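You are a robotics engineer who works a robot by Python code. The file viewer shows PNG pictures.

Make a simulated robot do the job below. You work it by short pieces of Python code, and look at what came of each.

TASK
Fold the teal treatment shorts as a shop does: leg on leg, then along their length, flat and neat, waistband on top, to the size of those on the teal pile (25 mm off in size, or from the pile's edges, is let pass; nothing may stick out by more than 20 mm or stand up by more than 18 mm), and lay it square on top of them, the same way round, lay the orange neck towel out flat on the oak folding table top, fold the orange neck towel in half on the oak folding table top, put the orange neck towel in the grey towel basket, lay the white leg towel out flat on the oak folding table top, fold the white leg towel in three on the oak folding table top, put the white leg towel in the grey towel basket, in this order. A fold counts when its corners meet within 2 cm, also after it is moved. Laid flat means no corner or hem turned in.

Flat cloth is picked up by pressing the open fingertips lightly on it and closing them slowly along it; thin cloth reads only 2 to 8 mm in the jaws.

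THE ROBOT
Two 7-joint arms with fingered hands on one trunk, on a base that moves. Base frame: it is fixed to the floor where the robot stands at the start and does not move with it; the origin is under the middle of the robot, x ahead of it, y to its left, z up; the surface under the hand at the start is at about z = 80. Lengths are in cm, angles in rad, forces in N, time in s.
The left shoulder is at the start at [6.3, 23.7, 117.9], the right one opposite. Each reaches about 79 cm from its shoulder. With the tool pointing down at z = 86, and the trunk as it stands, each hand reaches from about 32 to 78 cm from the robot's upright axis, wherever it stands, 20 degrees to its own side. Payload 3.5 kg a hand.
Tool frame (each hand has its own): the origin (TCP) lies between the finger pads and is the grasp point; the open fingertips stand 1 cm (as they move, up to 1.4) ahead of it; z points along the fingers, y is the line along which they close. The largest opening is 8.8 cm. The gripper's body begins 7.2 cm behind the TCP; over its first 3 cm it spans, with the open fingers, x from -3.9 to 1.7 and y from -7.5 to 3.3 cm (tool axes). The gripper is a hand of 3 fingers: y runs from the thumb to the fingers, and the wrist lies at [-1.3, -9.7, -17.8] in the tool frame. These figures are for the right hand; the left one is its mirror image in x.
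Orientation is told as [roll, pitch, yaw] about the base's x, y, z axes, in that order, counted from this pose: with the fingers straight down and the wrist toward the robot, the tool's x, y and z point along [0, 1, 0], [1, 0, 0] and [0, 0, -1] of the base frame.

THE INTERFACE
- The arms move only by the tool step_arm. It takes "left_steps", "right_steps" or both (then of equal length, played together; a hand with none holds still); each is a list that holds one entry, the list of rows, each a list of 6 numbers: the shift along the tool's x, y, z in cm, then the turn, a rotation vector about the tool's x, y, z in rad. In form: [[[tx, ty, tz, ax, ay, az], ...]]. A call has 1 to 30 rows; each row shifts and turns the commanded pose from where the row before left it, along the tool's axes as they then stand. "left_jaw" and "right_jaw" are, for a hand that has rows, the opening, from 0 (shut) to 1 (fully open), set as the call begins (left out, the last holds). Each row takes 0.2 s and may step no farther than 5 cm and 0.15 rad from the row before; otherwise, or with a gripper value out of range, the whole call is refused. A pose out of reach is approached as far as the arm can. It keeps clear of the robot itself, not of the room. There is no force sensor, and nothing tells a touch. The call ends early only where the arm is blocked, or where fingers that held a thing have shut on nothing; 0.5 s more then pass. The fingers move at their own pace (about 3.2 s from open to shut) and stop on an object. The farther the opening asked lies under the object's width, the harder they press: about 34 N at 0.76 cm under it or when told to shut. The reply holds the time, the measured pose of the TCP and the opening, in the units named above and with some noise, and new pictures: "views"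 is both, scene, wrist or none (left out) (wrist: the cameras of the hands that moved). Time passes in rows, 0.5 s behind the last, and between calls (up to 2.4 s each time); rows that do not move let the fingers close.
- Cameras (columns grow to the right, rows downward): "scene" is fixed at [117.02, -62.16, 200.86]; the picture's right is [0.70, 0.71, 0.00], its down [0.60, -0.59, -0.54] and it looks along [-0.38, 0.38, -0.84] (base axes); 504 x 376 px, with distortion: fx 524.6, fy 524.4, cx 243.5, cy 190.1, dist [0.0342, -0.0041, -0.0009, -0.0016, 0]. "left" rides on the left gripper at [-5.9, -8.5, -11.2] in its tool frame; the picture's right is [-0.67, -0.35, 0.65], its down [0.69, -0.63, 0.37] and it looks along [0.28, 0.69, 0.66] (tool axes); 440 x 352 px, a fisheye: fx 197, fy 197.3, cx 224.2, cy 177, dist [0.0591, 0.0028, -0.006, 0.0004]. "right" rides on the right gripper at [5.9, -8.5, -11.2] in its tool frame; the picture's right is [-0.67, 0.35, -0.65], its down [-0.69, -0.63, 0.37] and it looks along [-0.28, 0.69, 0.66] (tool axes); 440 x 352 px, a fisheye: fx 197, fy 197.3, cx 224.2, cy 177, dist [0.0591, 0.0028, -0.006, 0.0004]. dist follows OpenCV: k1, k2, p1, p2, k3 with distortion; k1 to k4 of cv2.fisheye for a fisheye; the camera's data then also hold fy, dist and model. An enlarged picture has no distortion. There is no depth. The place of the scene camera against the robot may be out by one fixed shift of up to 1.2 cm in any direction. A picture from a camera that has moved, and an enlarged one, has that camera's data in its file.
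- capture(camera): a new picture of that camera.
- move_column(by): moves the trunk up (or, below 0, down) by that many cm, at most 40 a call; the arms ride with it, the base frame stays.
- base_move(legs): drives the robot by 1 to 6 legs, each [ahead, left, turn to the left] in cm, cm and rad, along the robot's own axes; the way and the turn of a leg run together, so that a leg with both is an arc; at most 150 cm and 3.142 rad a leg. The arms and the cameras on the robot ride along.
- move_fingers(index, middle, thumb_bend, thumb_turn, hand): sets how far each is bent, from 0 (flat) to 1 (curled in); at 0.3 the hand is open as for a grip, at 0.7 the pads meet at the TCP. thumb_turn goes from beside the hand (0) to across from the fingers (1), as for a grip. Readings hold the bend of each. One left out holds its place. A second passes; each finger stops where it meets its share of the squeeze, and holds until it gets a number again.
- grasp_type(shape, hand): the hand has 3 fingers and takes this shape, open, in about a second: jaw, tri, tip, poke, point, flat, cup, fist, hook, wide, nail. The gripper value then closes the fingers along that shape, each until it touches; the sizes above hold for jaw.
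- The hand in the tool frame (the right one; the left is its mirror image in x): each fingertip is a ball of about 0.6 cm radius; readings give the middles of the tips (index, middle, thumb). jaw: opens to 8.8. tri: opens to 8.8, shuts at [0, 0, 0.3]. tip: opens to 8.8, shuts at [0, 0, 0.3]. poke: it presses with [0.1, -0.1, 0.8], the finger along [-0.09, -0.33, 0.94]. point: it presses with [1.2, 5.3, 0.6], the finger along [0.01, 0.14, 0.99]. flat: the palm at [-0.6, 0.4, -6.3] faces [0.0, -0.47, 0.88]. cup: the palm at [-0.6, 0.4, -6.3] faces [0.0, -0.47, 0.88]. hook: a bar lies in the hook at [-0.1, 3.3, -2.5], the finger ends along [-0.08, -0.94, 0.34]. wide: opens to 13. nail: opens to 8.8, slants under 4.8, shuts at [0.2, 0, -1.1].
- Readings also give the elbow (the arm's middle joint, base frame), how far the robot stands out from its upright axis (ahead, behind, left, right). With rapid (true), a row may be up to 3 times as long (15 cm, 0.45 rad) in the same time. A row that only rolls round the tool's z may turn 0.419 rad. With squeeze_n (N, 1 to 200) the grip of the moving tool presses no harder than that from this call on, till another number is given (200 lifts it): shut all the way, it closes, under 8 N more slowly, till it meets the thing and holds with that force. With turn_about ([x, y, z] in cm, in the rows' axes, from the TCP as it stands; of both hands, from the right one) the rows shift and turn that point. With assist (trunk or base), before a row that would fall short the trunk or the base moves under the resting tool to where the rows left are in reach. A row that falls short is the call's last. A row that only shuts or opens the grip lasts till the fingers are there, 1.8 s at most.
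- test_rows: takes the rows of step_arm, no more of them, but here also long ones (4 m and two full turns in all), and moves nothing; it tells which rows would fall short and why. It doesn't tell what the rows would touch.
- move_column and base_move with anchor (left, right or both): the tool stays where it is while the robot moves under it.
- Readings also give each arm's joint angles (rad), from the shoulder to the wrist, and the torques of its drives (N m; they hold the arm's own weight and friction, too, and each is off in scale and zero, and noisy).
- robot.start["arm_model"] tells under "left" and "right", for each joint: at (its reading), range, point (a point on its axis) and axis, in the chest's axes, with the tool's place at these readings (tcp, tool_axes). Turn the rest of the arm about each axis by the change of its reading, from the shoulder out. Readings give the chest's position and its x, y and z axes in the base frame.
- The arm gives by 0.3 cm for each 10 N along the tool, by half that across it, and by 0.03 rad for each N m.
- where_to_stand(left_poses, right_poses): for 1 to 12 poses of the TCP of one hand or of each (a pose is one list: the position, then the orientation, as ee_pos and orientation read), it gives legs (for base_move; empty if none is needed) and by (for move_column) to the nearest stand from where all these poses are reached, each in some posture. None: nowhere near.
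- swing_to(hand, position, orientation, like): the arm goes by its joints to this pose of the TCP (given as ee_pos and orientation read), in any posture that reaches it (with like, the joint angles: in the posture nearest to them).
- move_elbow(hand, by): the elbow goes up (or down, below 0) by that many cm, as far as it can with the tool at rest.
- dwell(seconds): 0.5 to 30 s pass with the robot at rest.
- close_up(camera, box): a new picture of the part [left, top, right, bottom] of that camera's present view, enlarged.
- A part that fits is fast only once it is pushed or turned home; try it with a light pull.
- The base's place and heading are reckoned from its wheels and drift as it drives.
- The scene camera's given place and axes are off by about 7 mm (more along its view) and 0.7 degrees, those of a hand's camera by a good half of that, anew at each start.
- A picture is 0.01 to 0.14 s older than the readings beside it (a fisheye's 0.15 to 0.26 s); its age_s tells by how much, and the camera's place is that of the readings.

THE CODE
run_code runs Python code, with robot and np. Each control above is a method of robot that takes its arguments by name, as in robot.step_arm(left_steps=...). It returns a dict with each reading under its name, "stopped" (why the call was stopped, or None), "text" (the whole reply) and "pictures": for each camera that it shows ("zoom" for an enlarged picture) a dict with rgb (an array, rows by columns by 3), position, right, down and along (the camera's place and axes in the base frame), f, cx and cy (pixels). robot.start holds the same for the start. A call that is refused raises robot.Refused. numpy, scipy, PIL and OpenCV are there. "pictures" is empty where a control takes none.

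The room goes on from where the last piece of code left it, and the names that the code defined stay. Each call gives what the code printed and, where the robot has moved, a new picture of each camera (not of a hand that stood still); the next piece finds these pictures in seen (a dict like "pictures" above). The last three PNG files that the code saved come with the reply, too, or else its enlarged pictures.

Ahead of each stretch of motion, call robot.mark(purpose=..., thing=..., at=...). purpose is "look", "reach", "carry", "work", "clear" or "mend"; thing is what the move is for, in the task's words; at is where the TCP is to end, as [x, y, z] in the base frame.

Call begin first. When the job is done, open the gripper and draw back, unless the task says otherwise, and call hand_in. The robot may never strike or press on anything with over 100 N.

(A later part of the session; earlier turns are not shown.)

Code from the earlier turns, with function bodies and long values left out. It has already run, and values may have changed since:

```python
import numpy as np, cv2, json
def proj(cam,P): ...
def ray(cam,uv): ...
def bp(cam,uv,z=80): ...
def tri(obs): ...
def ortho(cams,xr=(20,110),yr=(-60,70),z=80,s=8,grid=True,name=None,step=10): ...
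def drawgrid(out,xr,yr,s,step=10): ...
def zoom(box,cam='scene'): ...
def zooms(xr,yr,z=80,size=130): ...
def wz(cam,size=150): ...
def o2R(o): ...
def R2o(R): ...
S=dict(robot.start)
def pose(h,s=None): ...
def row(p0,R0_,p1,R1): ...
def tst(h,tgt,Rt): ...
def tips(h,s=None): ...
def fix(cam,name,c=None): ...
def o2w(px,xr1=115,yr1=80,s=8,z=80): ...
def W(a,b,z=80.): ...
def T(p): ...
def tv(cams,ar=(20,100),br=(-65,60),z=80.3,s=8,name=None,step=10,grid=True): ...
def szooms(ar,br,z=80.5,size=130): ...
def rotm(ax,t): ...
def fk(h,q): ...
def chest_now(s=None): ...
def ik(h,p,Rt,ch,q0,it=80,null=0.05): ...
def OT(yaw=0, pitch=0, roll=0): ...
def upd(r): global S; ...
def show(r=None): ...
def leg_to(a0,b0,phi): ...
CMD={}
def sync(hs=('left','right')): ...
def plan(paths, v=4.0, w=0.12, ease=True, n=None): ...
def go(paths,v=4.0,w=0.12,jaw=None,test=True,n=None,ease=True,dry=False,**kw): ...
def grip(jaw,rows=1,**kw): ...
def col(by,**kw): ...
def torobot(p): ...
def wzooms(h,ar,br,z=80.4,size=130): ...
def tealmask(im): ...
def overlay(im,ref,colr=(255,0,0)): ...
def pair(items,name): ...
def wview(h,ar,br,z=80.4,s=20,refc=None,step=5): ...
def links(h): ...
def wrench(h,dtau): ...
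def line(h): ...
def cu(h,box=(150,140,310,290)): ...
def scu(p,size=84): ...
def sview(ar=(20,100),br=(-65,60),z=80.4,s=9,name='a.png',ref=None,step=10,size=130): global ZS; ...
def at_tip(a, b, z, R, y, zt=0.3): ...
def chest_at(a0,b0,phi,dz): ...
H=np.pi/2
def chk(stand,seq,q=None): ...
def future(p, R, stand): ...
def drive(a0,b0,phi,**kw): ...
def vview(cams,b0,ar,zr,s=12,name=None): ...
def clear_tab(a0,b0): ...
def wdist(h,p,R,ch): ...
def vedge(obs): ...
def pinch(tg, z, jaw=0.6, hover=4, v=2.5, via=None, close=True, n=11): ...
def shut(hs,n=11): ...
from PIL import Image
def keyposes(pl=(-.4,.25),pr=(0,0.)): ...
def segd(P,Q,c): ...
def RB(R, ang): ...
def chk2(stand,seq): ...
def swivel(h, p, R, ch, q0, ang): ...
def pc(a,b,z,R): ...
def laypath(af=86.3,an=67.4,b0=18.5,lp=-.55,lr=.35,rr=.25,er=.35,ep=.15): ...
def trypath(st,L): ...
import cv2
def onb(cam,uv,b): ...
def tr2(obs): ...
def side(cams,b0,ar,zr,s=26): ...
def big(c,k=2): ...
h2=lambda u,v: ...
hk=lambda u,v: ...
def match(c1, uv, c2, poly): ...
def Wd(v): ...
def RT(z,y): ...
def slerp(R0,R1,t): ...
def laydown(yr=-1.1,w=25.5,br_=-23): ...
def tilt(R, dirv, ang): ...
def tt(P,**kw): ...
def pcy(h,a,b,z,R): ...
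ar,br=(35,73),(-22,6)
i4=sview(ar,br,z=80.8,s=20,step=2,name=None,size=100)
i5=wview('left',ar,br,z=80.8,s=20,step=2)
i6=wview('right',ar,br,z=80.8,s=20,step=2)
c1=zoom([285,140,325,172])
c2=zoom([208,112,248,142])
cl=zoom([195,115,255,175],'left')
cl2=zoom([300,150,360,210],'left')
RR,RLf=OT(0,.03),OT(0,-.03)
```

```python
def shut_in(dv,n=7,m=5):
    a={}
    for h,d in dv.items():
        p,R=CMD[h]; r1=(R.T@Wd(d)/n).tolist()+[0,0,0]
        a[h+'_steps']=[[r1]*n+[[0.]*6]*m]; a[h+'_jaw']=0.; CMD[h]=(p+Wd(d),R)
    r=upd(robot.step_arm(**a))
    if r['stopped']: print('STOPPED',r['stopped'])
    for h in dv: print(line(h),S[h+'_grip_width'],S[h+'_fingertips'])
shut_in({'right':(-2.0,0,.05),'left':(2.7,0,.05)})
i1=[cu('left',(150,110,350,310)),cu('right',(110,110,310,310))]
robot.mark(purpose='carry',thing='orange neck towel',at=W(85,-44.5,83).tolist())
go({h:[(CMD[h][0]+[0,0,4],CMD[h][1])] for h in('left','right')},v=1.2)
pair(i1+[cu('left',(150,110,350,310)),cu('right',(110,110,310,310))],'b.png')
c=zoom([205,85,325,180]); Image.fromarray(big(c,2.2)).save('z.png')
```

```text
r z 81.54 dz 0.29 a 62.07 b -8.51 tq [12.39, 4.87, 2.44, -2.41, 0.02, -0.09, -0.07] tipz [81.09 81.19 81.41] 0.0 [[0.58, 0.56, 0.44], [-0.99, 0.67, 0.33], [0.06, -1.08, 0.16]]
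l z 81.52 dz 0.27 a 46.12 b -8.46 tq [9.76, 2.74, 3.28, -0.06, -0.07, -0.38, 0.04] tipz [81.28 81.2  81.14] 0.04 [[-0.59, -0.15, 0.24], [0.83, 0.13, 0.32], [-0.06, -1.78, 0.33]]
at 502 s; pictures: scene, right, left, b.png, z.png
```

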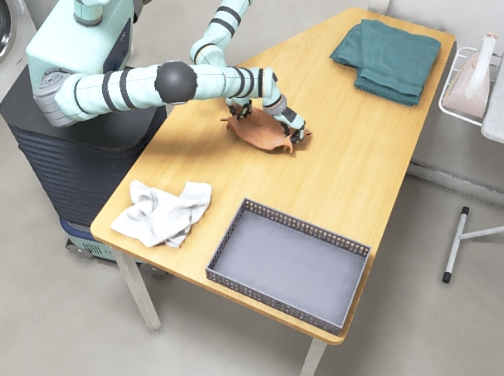

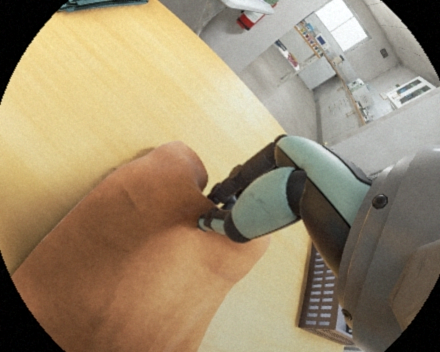

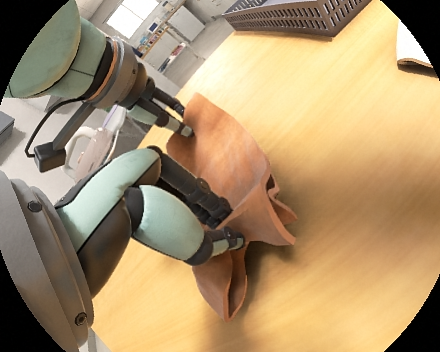

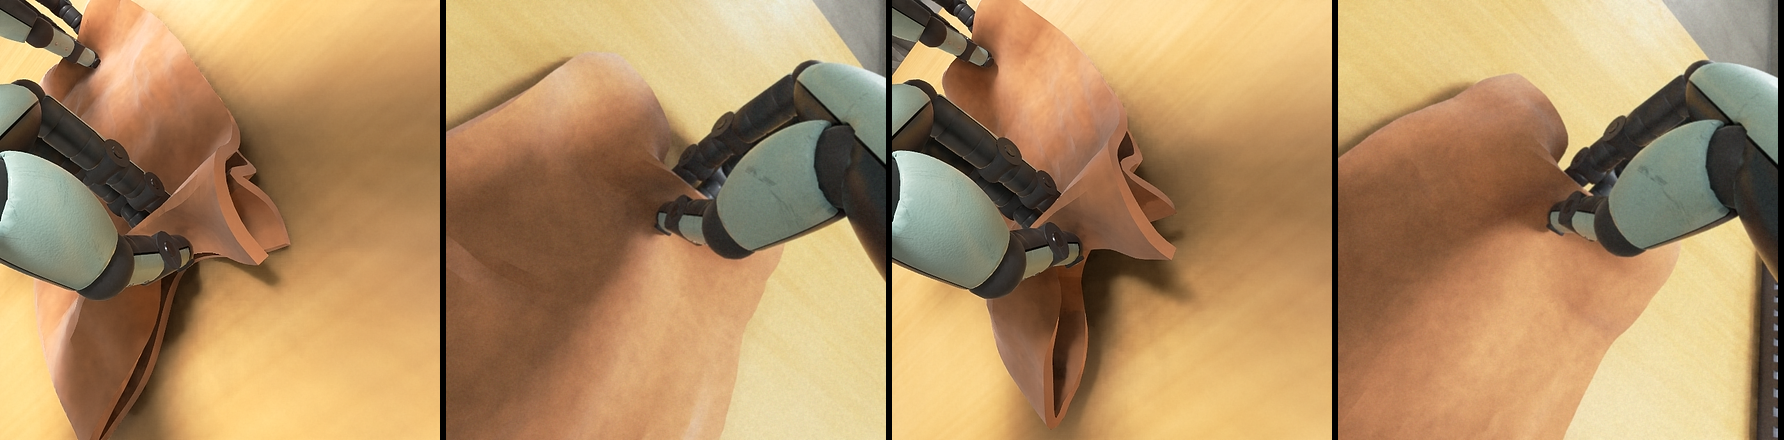

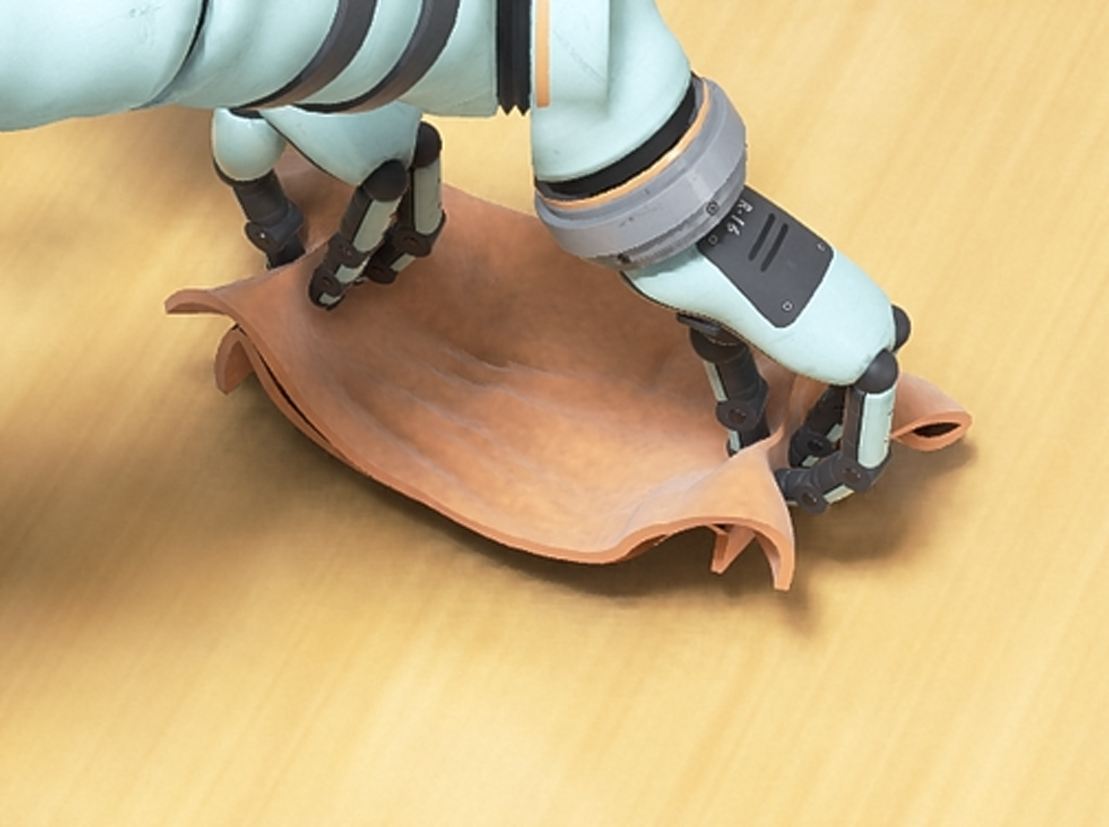

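```python
c=zoom([40,190,200,340]); Image.fromarray(big(c,2.2)).save('z.png')
i=sview((-30,45),(-80,0),z=0,s=11,name=None,step=10,size=130); i2=sview((-30,45),(-80,0),z=15,s=11,name=None,step=10,size=130); pair([i,i2],'a.png')
```

```text
at 502 s; pictures: z.png, a.png
```

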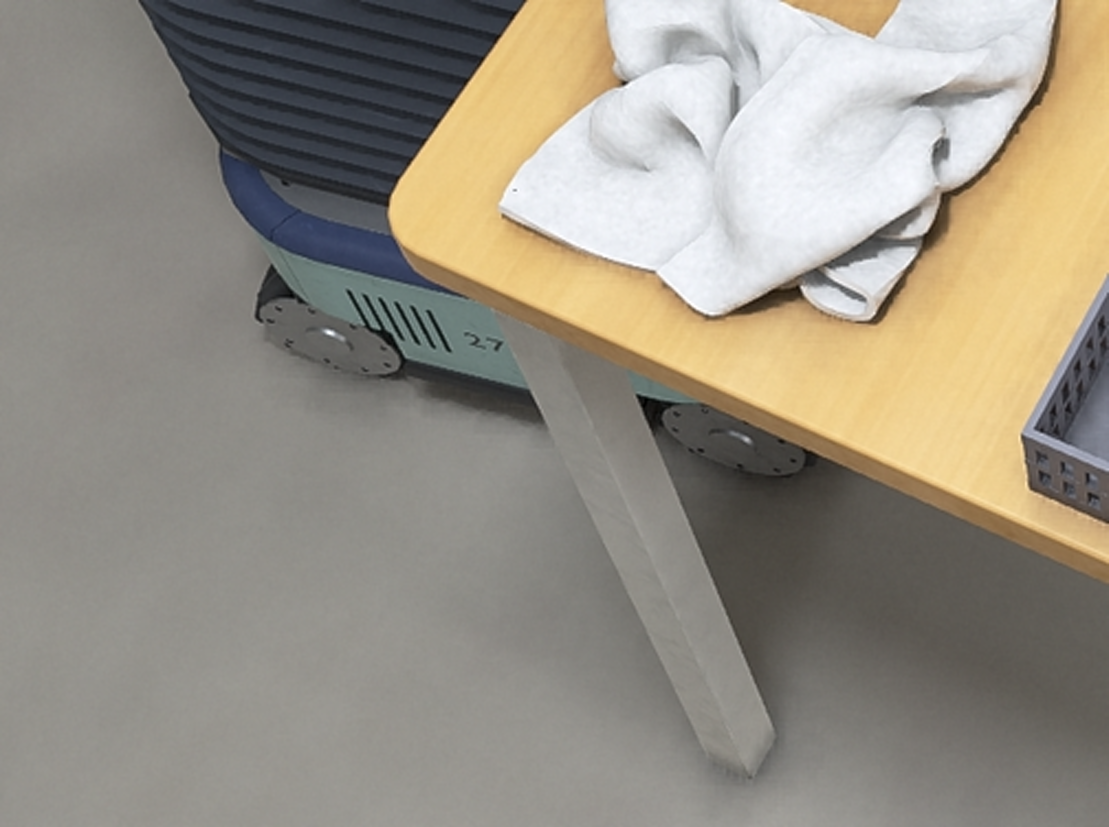

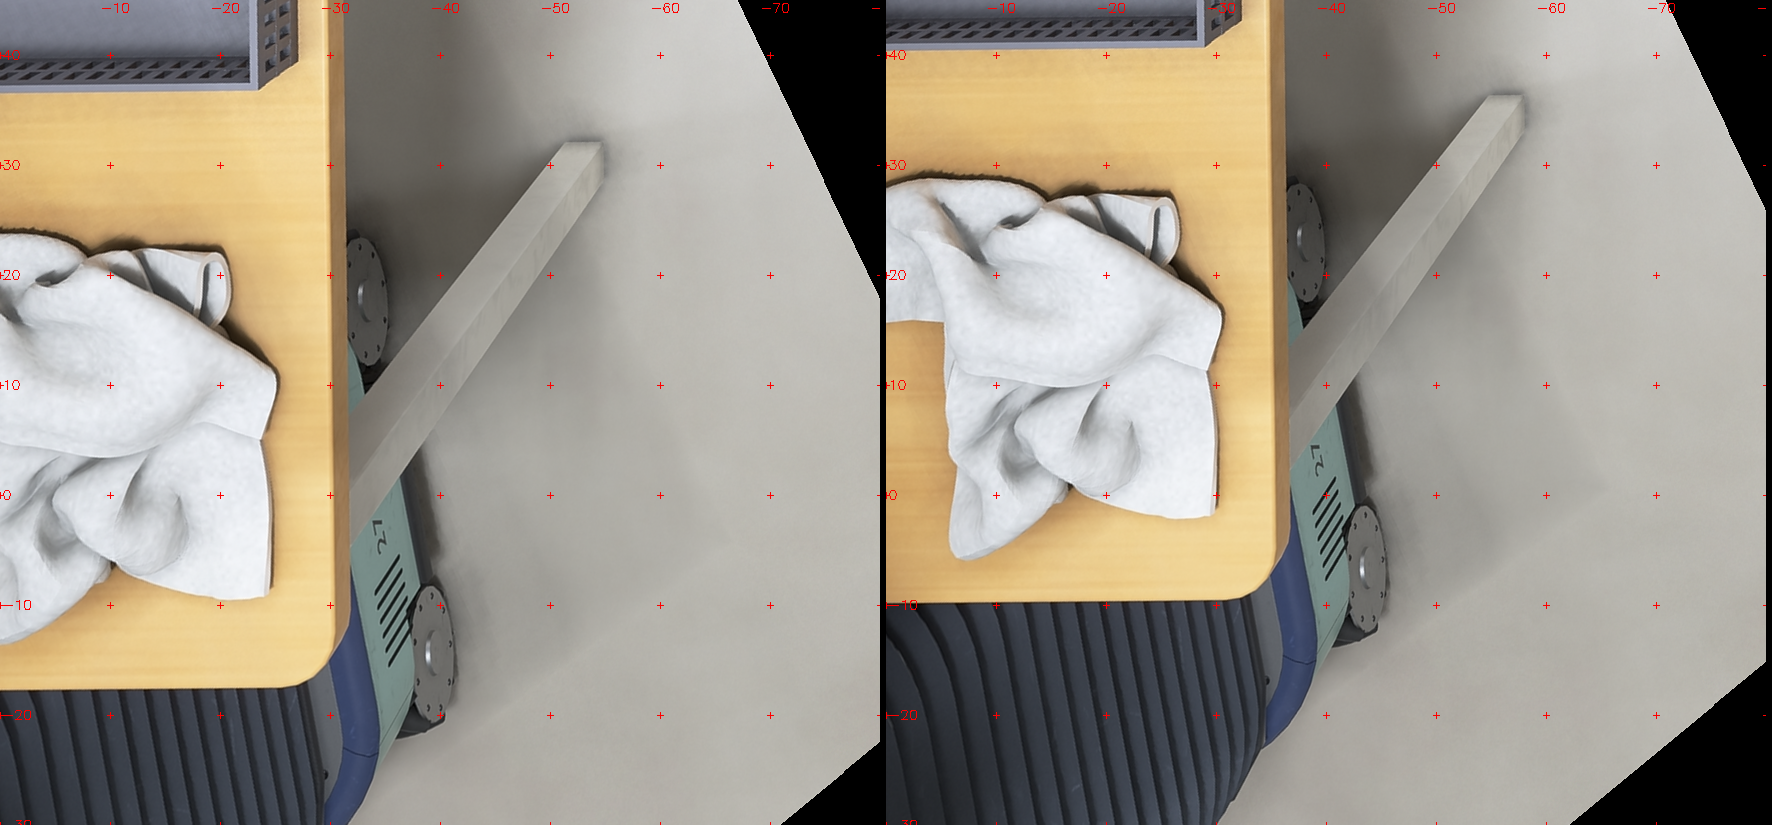

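```python
def pairpose(a,b,z,psi,s,pf,pn,far='right'):
    u=np.array([np.cos(psi),np.sin(psi),0]); c_=np.array([a,b,z]); near='left' if far=='right' else 'right'
    return {far:(W(*(c_+u*s/2)),OT(psi,pf)),near:(W(*(c_-u*s/2)),OT(psi,pn))}
def seq(L): return {h:[x[h] for x in L] for h in L[0]}
sep=np.linalg.norm(CMD['right'][0]-CMD['left'][0]); print(sep)
go(seq([pairpose(56,-10,90,-.04,sep+.2,-.03,-.06),pairpose(67.5,-20.3,94,-.218,sep+.3,-.2,-.2)]),v=2.2)
drive(-2.6,-50,24); show()
if not S['stopped']:
    col(-11.5,anchor='both'); show()
c=zoom([150,110,330,290]); Image.fromarray(big(c,2.2)).save('z.png')
```

```text
16.10000000000001
left T [ 55.24 -36.21  94.01] rpy [ 0.    -0.201  0.001] w 0.0 q [1.92, 0.51, -1.39, 1.59, 1.28, -1.33, 1.65] elb [ 25. -12. 112.]
right T [ 71.49 -36.35  93.97] rpy [ 0.003 -0.199  0.003] w 0.0 q [2.2, 0.76, -2.11, 1.29, 1.59, -1.12, 1.92] elb [ 44. -61. 120.]
t 508.0 base [ -2.6 -49.8] 24.2 chest [17.87, -44.52, 106.5] pitch 0.252 travel [-14.8, 30.6] stopped None
left T [ 55.2  -36.23  94.16] rpy [ 0.    -0.202  0.001] w 0.0 q [2.38, 0.64, -1.23, 1.67, 1.68, -1.65, 1.71] elb [ 28. -10. 105.]
right T [ 71.46 -36.38  94.13] rpy [ 0.003 -0.201  0.003] w 0.0 q [2.72, 0.99, -2.05, 1.48, 1.83, -1.44, 1.86] elb [ 46. -64. 112.]
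t 510.4 base [ -2.6 -49.8] 24.2 chest [22.36, -40.27, 92.56] pitch 0.47 travel [-3.3, 42.1] stopped None
at 510 s; pictures: scene, right, left, z.png
```

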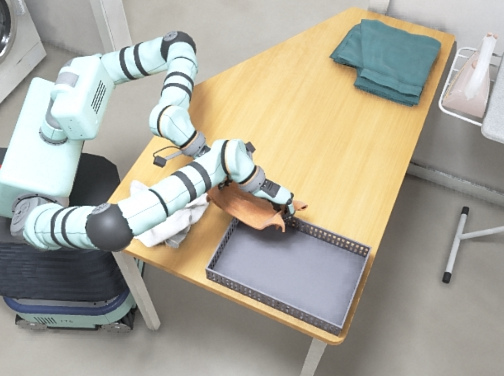

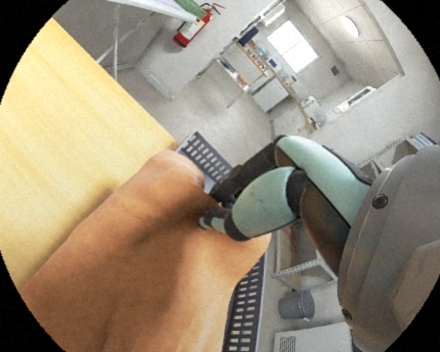

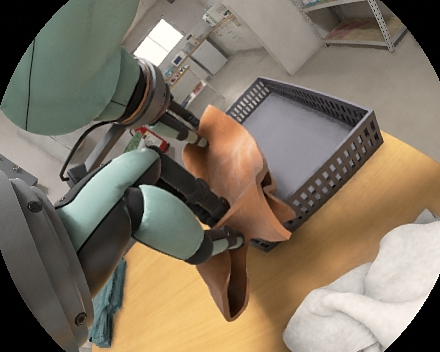

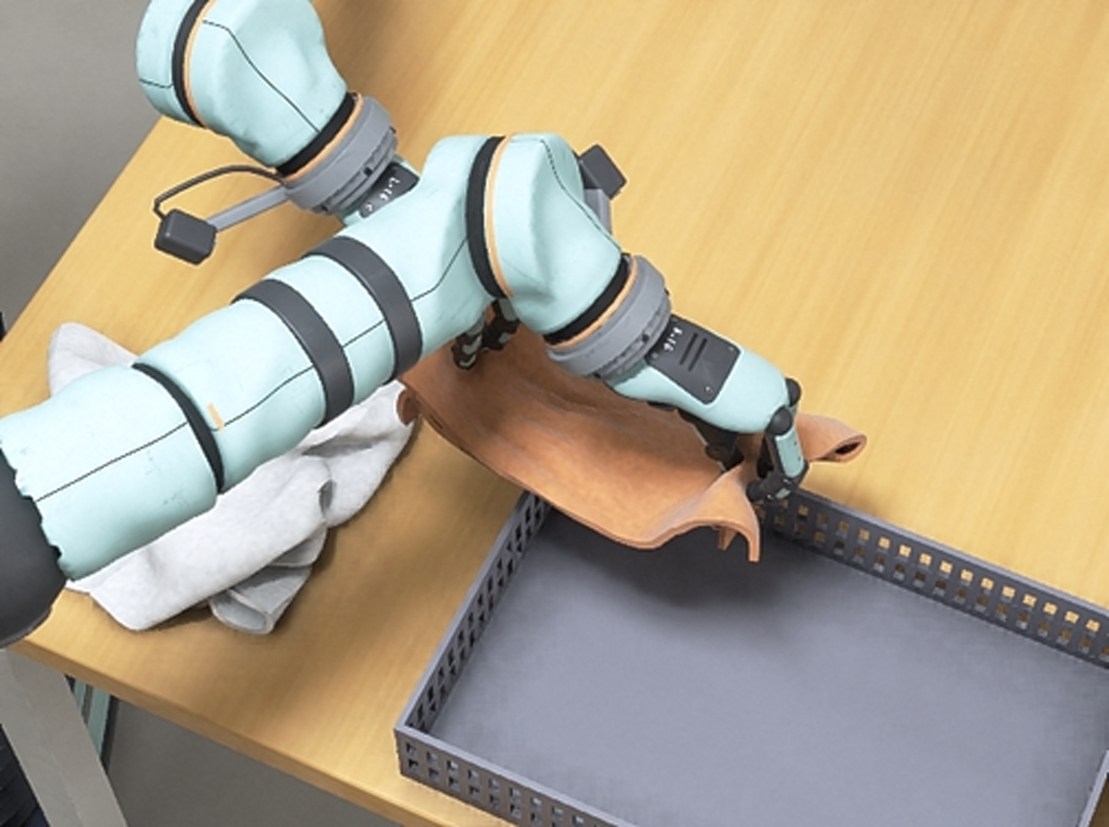

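```python
ar,br=(55,97),(-58,-28)
i4=sview(ar,br,z=86.4,s=16,step=2,name=None,size=100); i5=wview('left',ar,br,z=86.4,s=16,step=2); i6=wview('right',ar,br,z=86.4,s=16,step=2)
pair([i4,i5,i6],'a.png')
c=zoom([250,170,320,240]); im=big(c,2)
for p in tips('right'):
    uv=np.ravel(proj(c,p)); cv2.circle(im,(int(uv[0]*2),int(uv[1]*2)),5,(255,0,0),1)
Image.fromarray(im).save('z.png')
L=[pairpose(74,-43,93,0,sep+.3,-.2,-.2),pairpose(76.3,-44.3,88,0,sep+.3,-.15,-.12),pairpose(76.3,-44.3,82,0,sep+.3,-.08,-.08),pairpose(76.3,-44.3,81.8,0,sep+5,-.08,-.08)]
print(tt(seq(L),v=2.5))
```

```text
["left hand would fall short: row 7, 8, 9 (row 7: the arm would meet the robot's body; short by 1.7 cm and 0.017 rad; no clear posture reaches the last "]
at 511 s; pictures: scene, a.png, z.png
```

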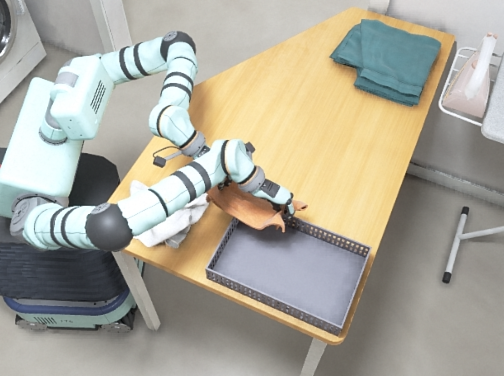

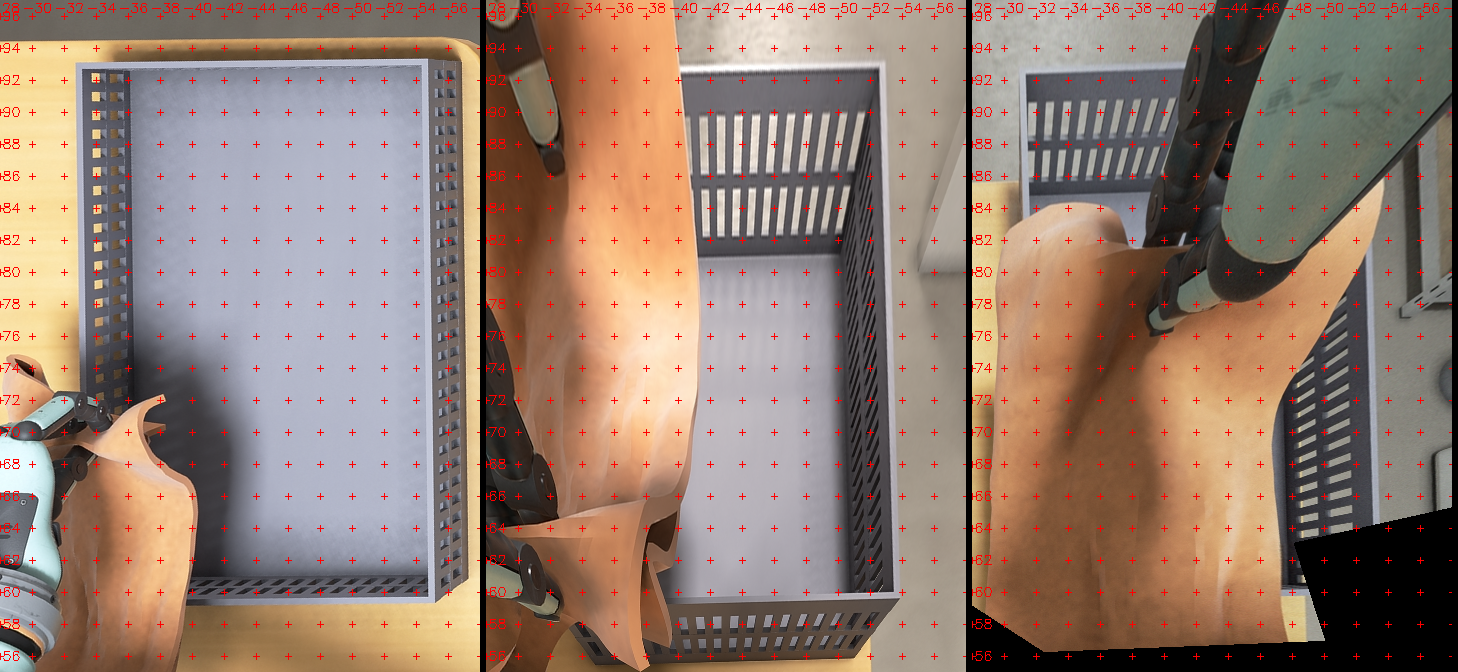

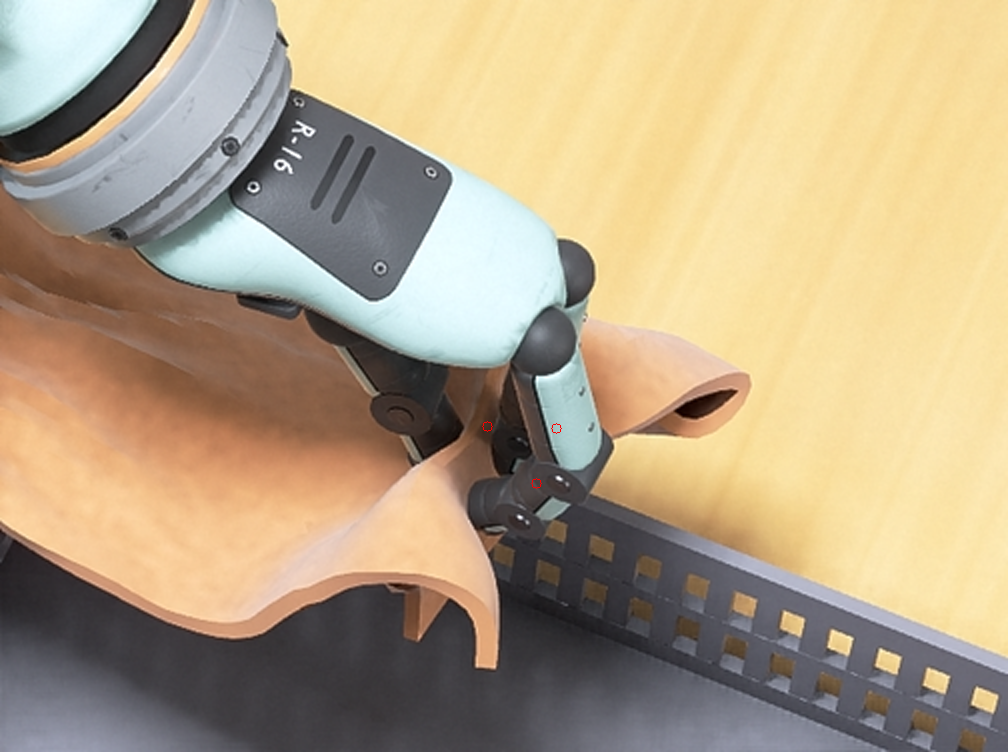

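```python
def inpath(yl=0,pl=-.08,pr=-.08,bb=-43.6,aa=76.4):
    L=[pairpose(74,-42.5,93,0,sep+.3,-.2,-.2),pairpose(aa,bb,88,0,sep+.3,-.15,-.12),pairpose(aa,bb,82,0,sep+.3,pr,pl),pairpose(aa,bb,81.8,0,sep+5,pr,pl)]
    for x,p in zip(L,(min(-.2,pl),min(-.12,pl),pl,pl)): x['left']=(x['left'][0],OT(yl,p))
    return seq(L)
for yl,pl in[(0,-.08),(-.25,-.08),(-.25,-.25),(0,-.3),(-.4,-.15)]:
    print(yl,pl,tt(inpath(yl,pl),v=2.5))
for st in[(-2.6,-52,21),(-2.6,-54,22),(-2.2,-51,19)]:
    P=inpath(-.1,-.1); P={h:[future(p,R,st) for p,R in P[h]] for h in P}; print(st,tt(P,v=2.5))
```

```text
0 -0.08 ["left hand would fall short: row 7, 8, 9 (row 7: the arm would meet the robot's body; short by 1.4 cm and 0.017 rad; another posture of the arm reaches"]
-0.25 -0.08 ["left hand would fall short: row 8, 9 (row 8: the arm would meet the robot's body; short by 2.3 cm and 0.035 rad; another posture of the arm reaches th"]
-0.25 -0.25 []
0 -0.3 []
-0.4 -0.15 ["left hand would fall short: row 8 (row 8: the arm would meet the robot's body; short by 0.6 cm and 0.0 rad; another posture of the arm reaches the las"]
(-2.6, -52, 21) []
(-2.6, -54, 22) ['right hand would fall short: row 12 (row 12: the arm is stretched; short by 0.4 cm and 0.0 rad; no clear posture reaches the last pose from here; it d']
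(-2.2, -51, 19) []
at 511 s; pictures: scene
```

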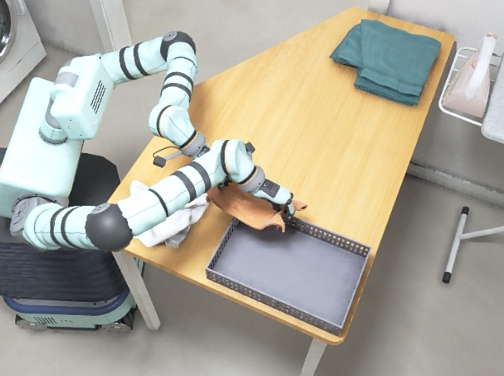

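```python
for st in[(-2.0,-51,20),(-1.5,-51,18),(-1.5,-52,19),(-1.5,-52.5,20)]:
    P=inpath(0,0,-.12,aa=76.8); P={h:[future(p,R,st) for p,R in P[h]] for h in P}; print(st,tt(P,v=2.5))
```

```text
(-2.0, -51, 20) []
(-1.5, -51, 18) []
(-1.5, -52, 19) []
(-1.5, -52.5, 20) []
at 511 s; pictures: scene
```

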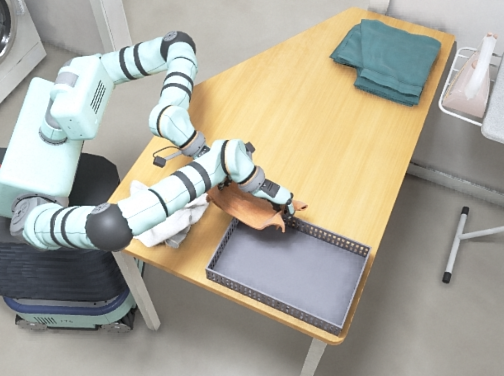

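```python
drive(-1.9,-51,19.5); show()
L=[pairpose(74,-43.3,93,-.02,sep+.3,-.2,-.15),pairpose(76.8,-43.8,88.5,0,sep+.3,-.15,-.05),pairpose(76.8,-43.8,84.5,0,sep+.3,-.12,0)]
go(seq(L),v=2.2); show()
c=zoom([200,185,380,335]); Image.fromarray(big(c,2.2)).save('z.png')
pair([cu('left',(130,80,370,320)),cu('right',(60,90,300,330))],'b.png')
```

```text
left T [ 56.88 -42.18  94.04] rpy [ 0.    -0.201 -0.079] w 0.0 q [2.38, 0.64, -1.23, 1.67, 1.68, -1.65, 1.71] elb [ 32. -14. 105.]
right T [ 73.08 -43.64  93.99] rpy [ 0.004 -0.199 -0.077] w 0.0 q [2.71, 0.99, -2.05, 1.48, 1.83, -1.44, 1.86] elb [ 46. -69. 112.]
t 512.5 base [ -1.4 -50.9] 19.6 chest [24.06, -41.9, 92.56] pitch 0.47 travel [-3.3, 42.1] stopped None
left T [ 68.49 -43.79  84.53] rpy [-0.003  0.002 -0.002] w 0.0 q [2.25, 0.22, -1.22, 0.85, 1.63, -1.5, 1.26] elb [ 36. -25.  98.]
right T [ 84.92 -43.83  84.54] rpy [-0.002 -0.124 -0.002] w 0.0 q [2.3, 0.81, -1.86, 0.86, 1.78, -1.18, 1.33] elb [ 51. -64. 102.]
t 515.8 base [ -1.4 -50.9] 19.6 chest [24.11, -41.83, 92.5] pitch 0.471 travel [-3.3, 42.1] stopped None
at 516 s; pictures: scene, right, left, z.png, b.png
```

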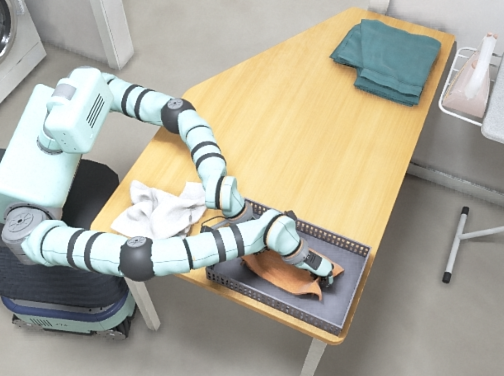

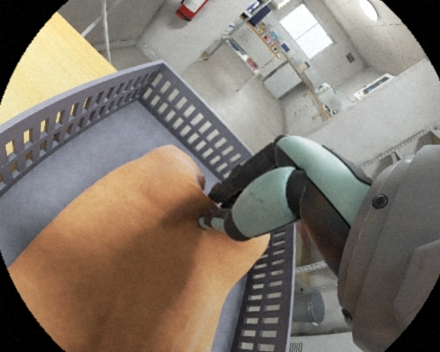

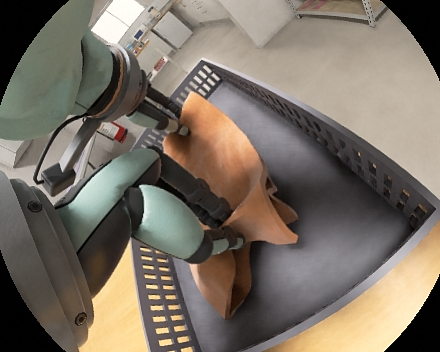

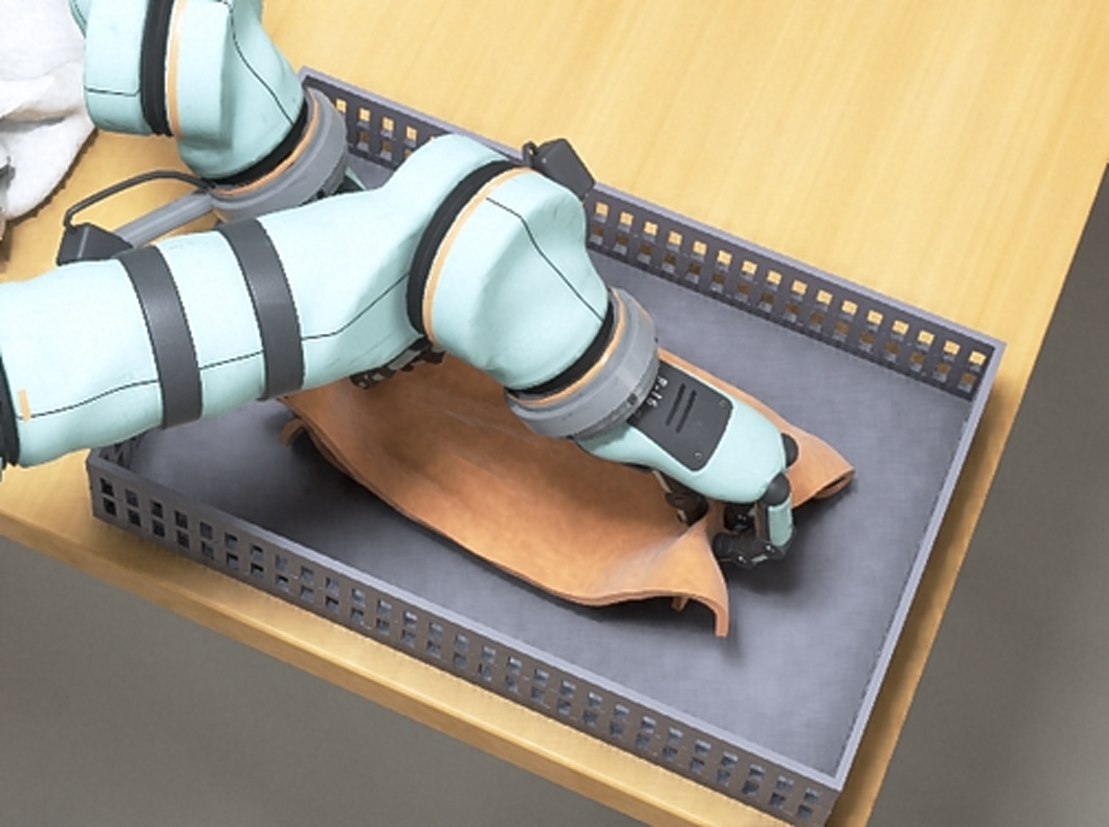

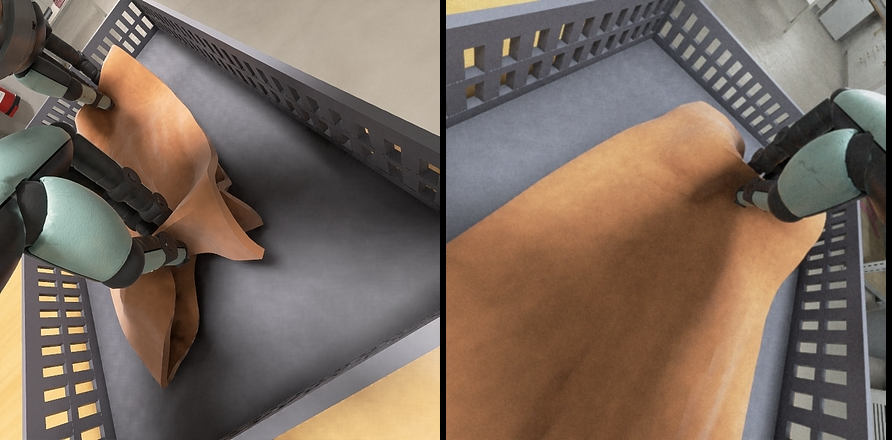

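```python
pr=None
for p_ in(0,-.04,-.08,-.12):
    t=tt(seq([pairpose(76.6,-43.8,81.6,0,sep+.3,p_,0),pairpose(76.6,-43.8,81.6,0,sep+4.6,p_,0)]),v=1); print(p_,t)
    if not t: pr=p_; break
go(seq([pairpose(76.6,-43.8,82.3,0,sep+.3,pr,0)]),v=1.2)
go(seq([pairpose(76.6,-43.8,81.7,0,sep+.3,pr,0)]),v=.6,test=False); print(line('left'),line('right'))
pair([cu('left',(130,80,370,320)),cu('right',(60,90,300,330))],'b.png')
c=zoom([230,225,370,325]); Image.fromarray(big(c,2.2)).save('z.png')
```

```text
0 ['right hand would fall short: row 7 (row 7: the arm is stretched; short by 0.8 cm and 0.0 rad; no clear posture reaches the last pose from here; it doe']
-0.04 []
l z 82.19 dz 0.49 a 68.19 b -43.73 tq [9.75, 3.38, 1.94, -0.39, 0.06, -0.5, -0.04] tipz [81.93 81.82 81.87] r z 82.20 dz 0.50 a 84.62 b -43.78 tq [12.36, 3.07, 2.5, -2.37, 0.07, -0.25, -0.09] tipz [81.8  81.82 81.86]
at 518 s; pictures: scene, right, left, b.png, z.png
```

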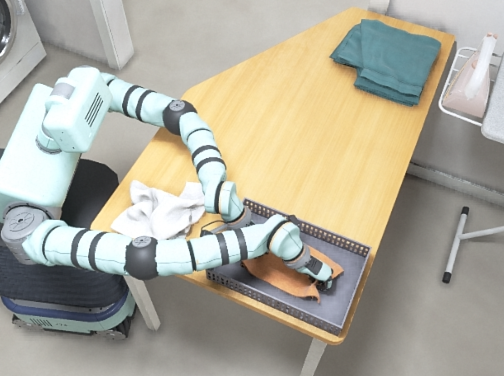

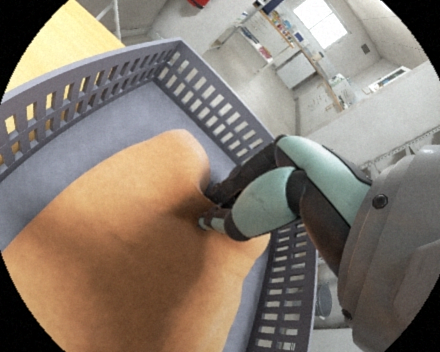

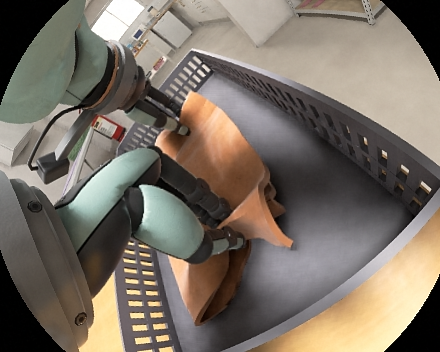

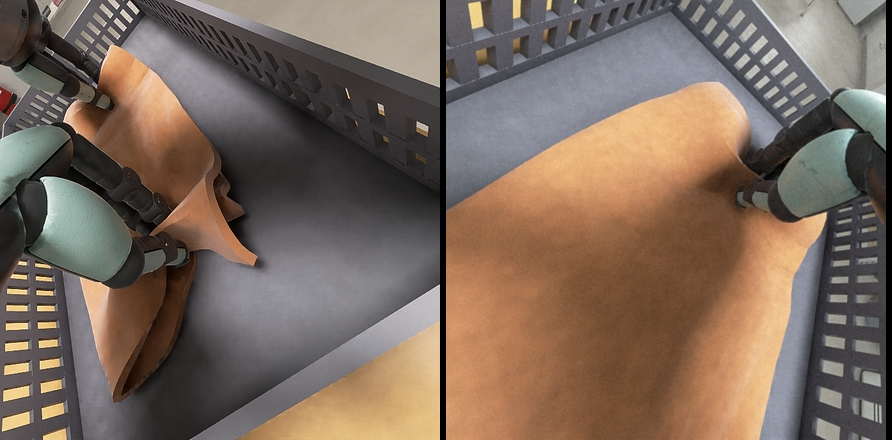

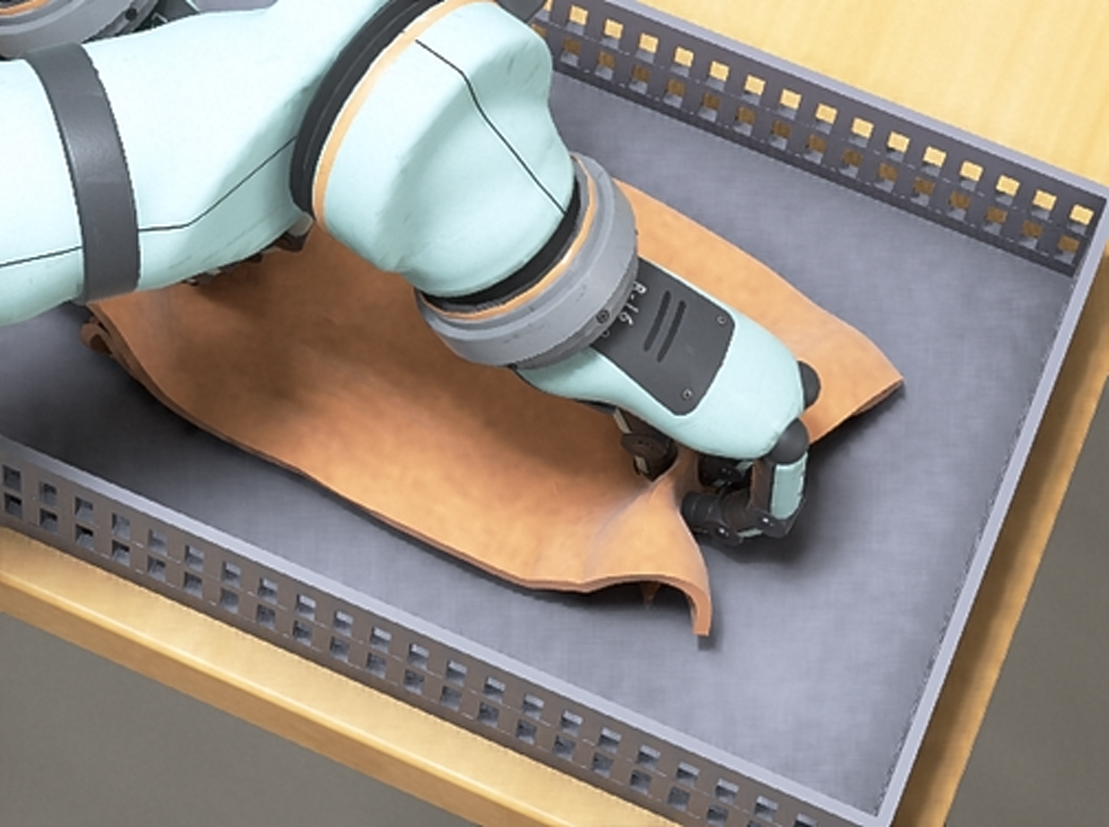

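```python
def open_out(dv,jaw,n=8,m=2,lead=1):
    a={}
    for h,d in dv.items():
        p,R=CMD[h]; r1=(R.T@Wd(d)/n).tolist()+[0,0,0]
        a[h+'_steps']=[[[0.]*6]*lead+[r1]*n+[[0.]*6]*m]; a[h+'_jaw']=float(jaw[h] if isinstance(jaw,dict) else jaw); CMD[h]=(p+Wd(d),R)
    r=upd(robot.step_arm(**a))
    if r['stopped']: print('STOPPED',r['stopped'])
    for h in dv: print(line(h),S[h+'_grip_width'],[T(p).round(1) for p in tips(h)])
go({h:[(CMD[h][0]+[0,0,.2],CMD[h][1])] for h in('left','right')},test=False,n=1)
robot.mark(purpose='clear',thing='orange neck towel',at=W(84,-43,92).tolist())
open_out({'right':(2.0,0,-.1),'left':(-2.2,0,-.05)},{'right':.55,'left':.5})
pair([cu('left',(130,80,370,320)),cu('right',(60,90,300,330))],'b.png')
c=zoom([230,225,370,325]); Image.fromarray(big(c,2.2)).save('z.png')
```

```text
r z 82.04 dz 0.24 a 86.95 b -43.70 tq [16.87, 4.45, 1.84, -2.9, -0.18, 0.14, 0.0] tipz [81.87 81.89 81.63] 4.9 [array([ 89.9, -43.2,  81.9]), array([ 89.9, -44.7,  81.9]), array([ 83.9, -43.7,  81.6])]
l z 81.97 dz 0.12 a 66.01 b -43.72 tq [14.32, 4.09, 4.71, -0.02, 0.13, -0.24, 0.05] tipz [81.71 81.76 81.75] 2.36 [array([ 67.7, -44.2,  81.7]), array([ 68. , -42.9,  81.8]), array([ 64.8, -43.8,  81.8])]
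at 521 s; pictures: scene, right, left, b.png, z.png
```

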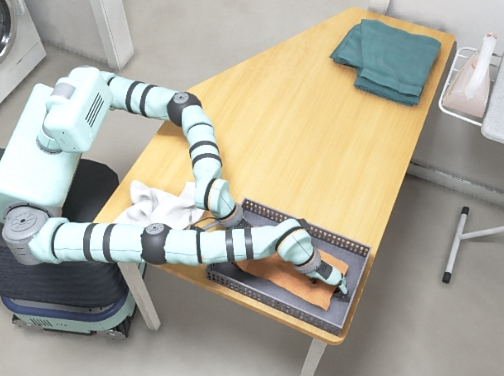

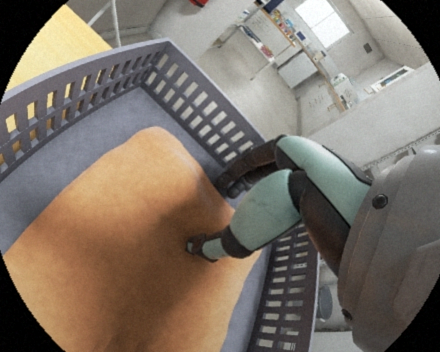

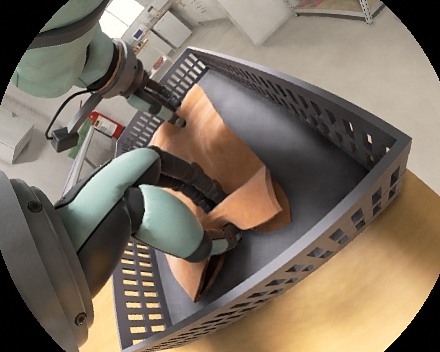

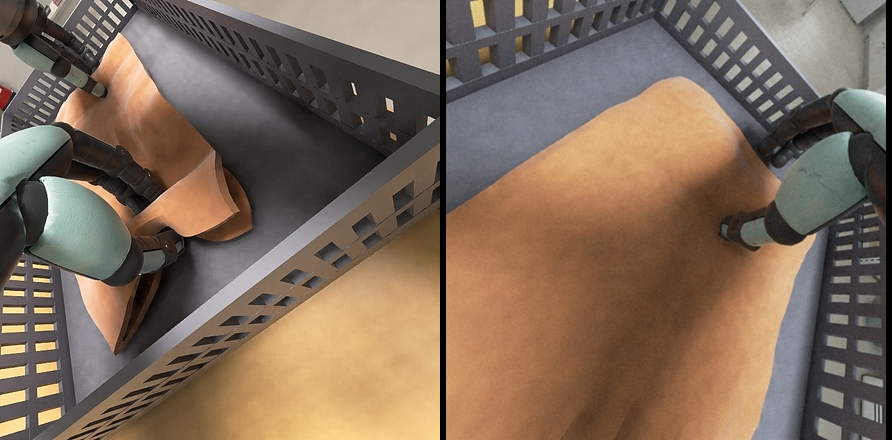

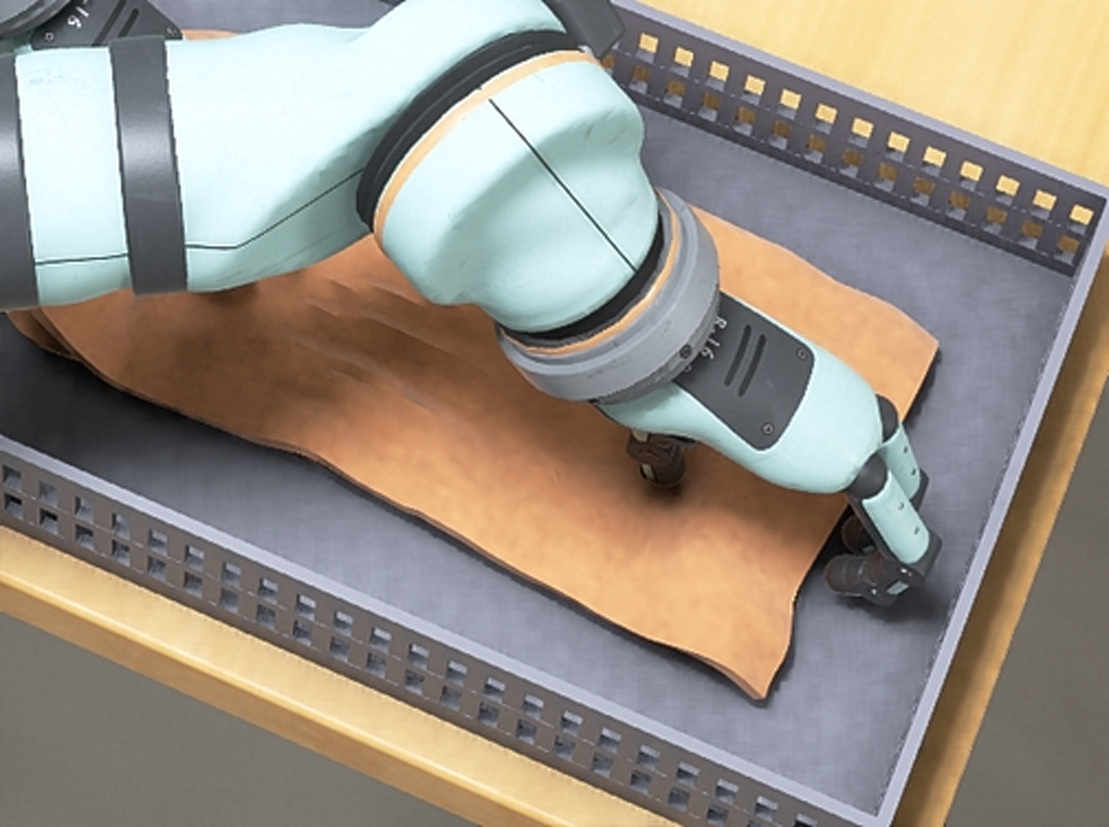

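```python
upd(robot.dwell(seconds=.5)); print(line('left'),S['left_grip_width'],S['left_fingertips'],S['left_bend'])
cl=zoom([150,150,330,330],'left'); Image.fromarray(big(cl,2.2)).save('b.png')
sview((55,97),(-58,-28),z=86.4,s=16,step=2,size=100)
```

```text
l z 81.98 dz 0.13 a 66.02 b -43.72 tq [13.77, 3.88, 4.36, -0.18, 0.03, -0.21, 0.12] tipz [81.72 81.77 81.76] 2.36 [[-0.47, 1.65, 0.26], [0.87, 1.95, 0.21], [-0.07, -1.24, 0.22]] [0.6, 0.58, 0.62, 1.0]
at 522 s; pictures: scene, b.png, a.png
```

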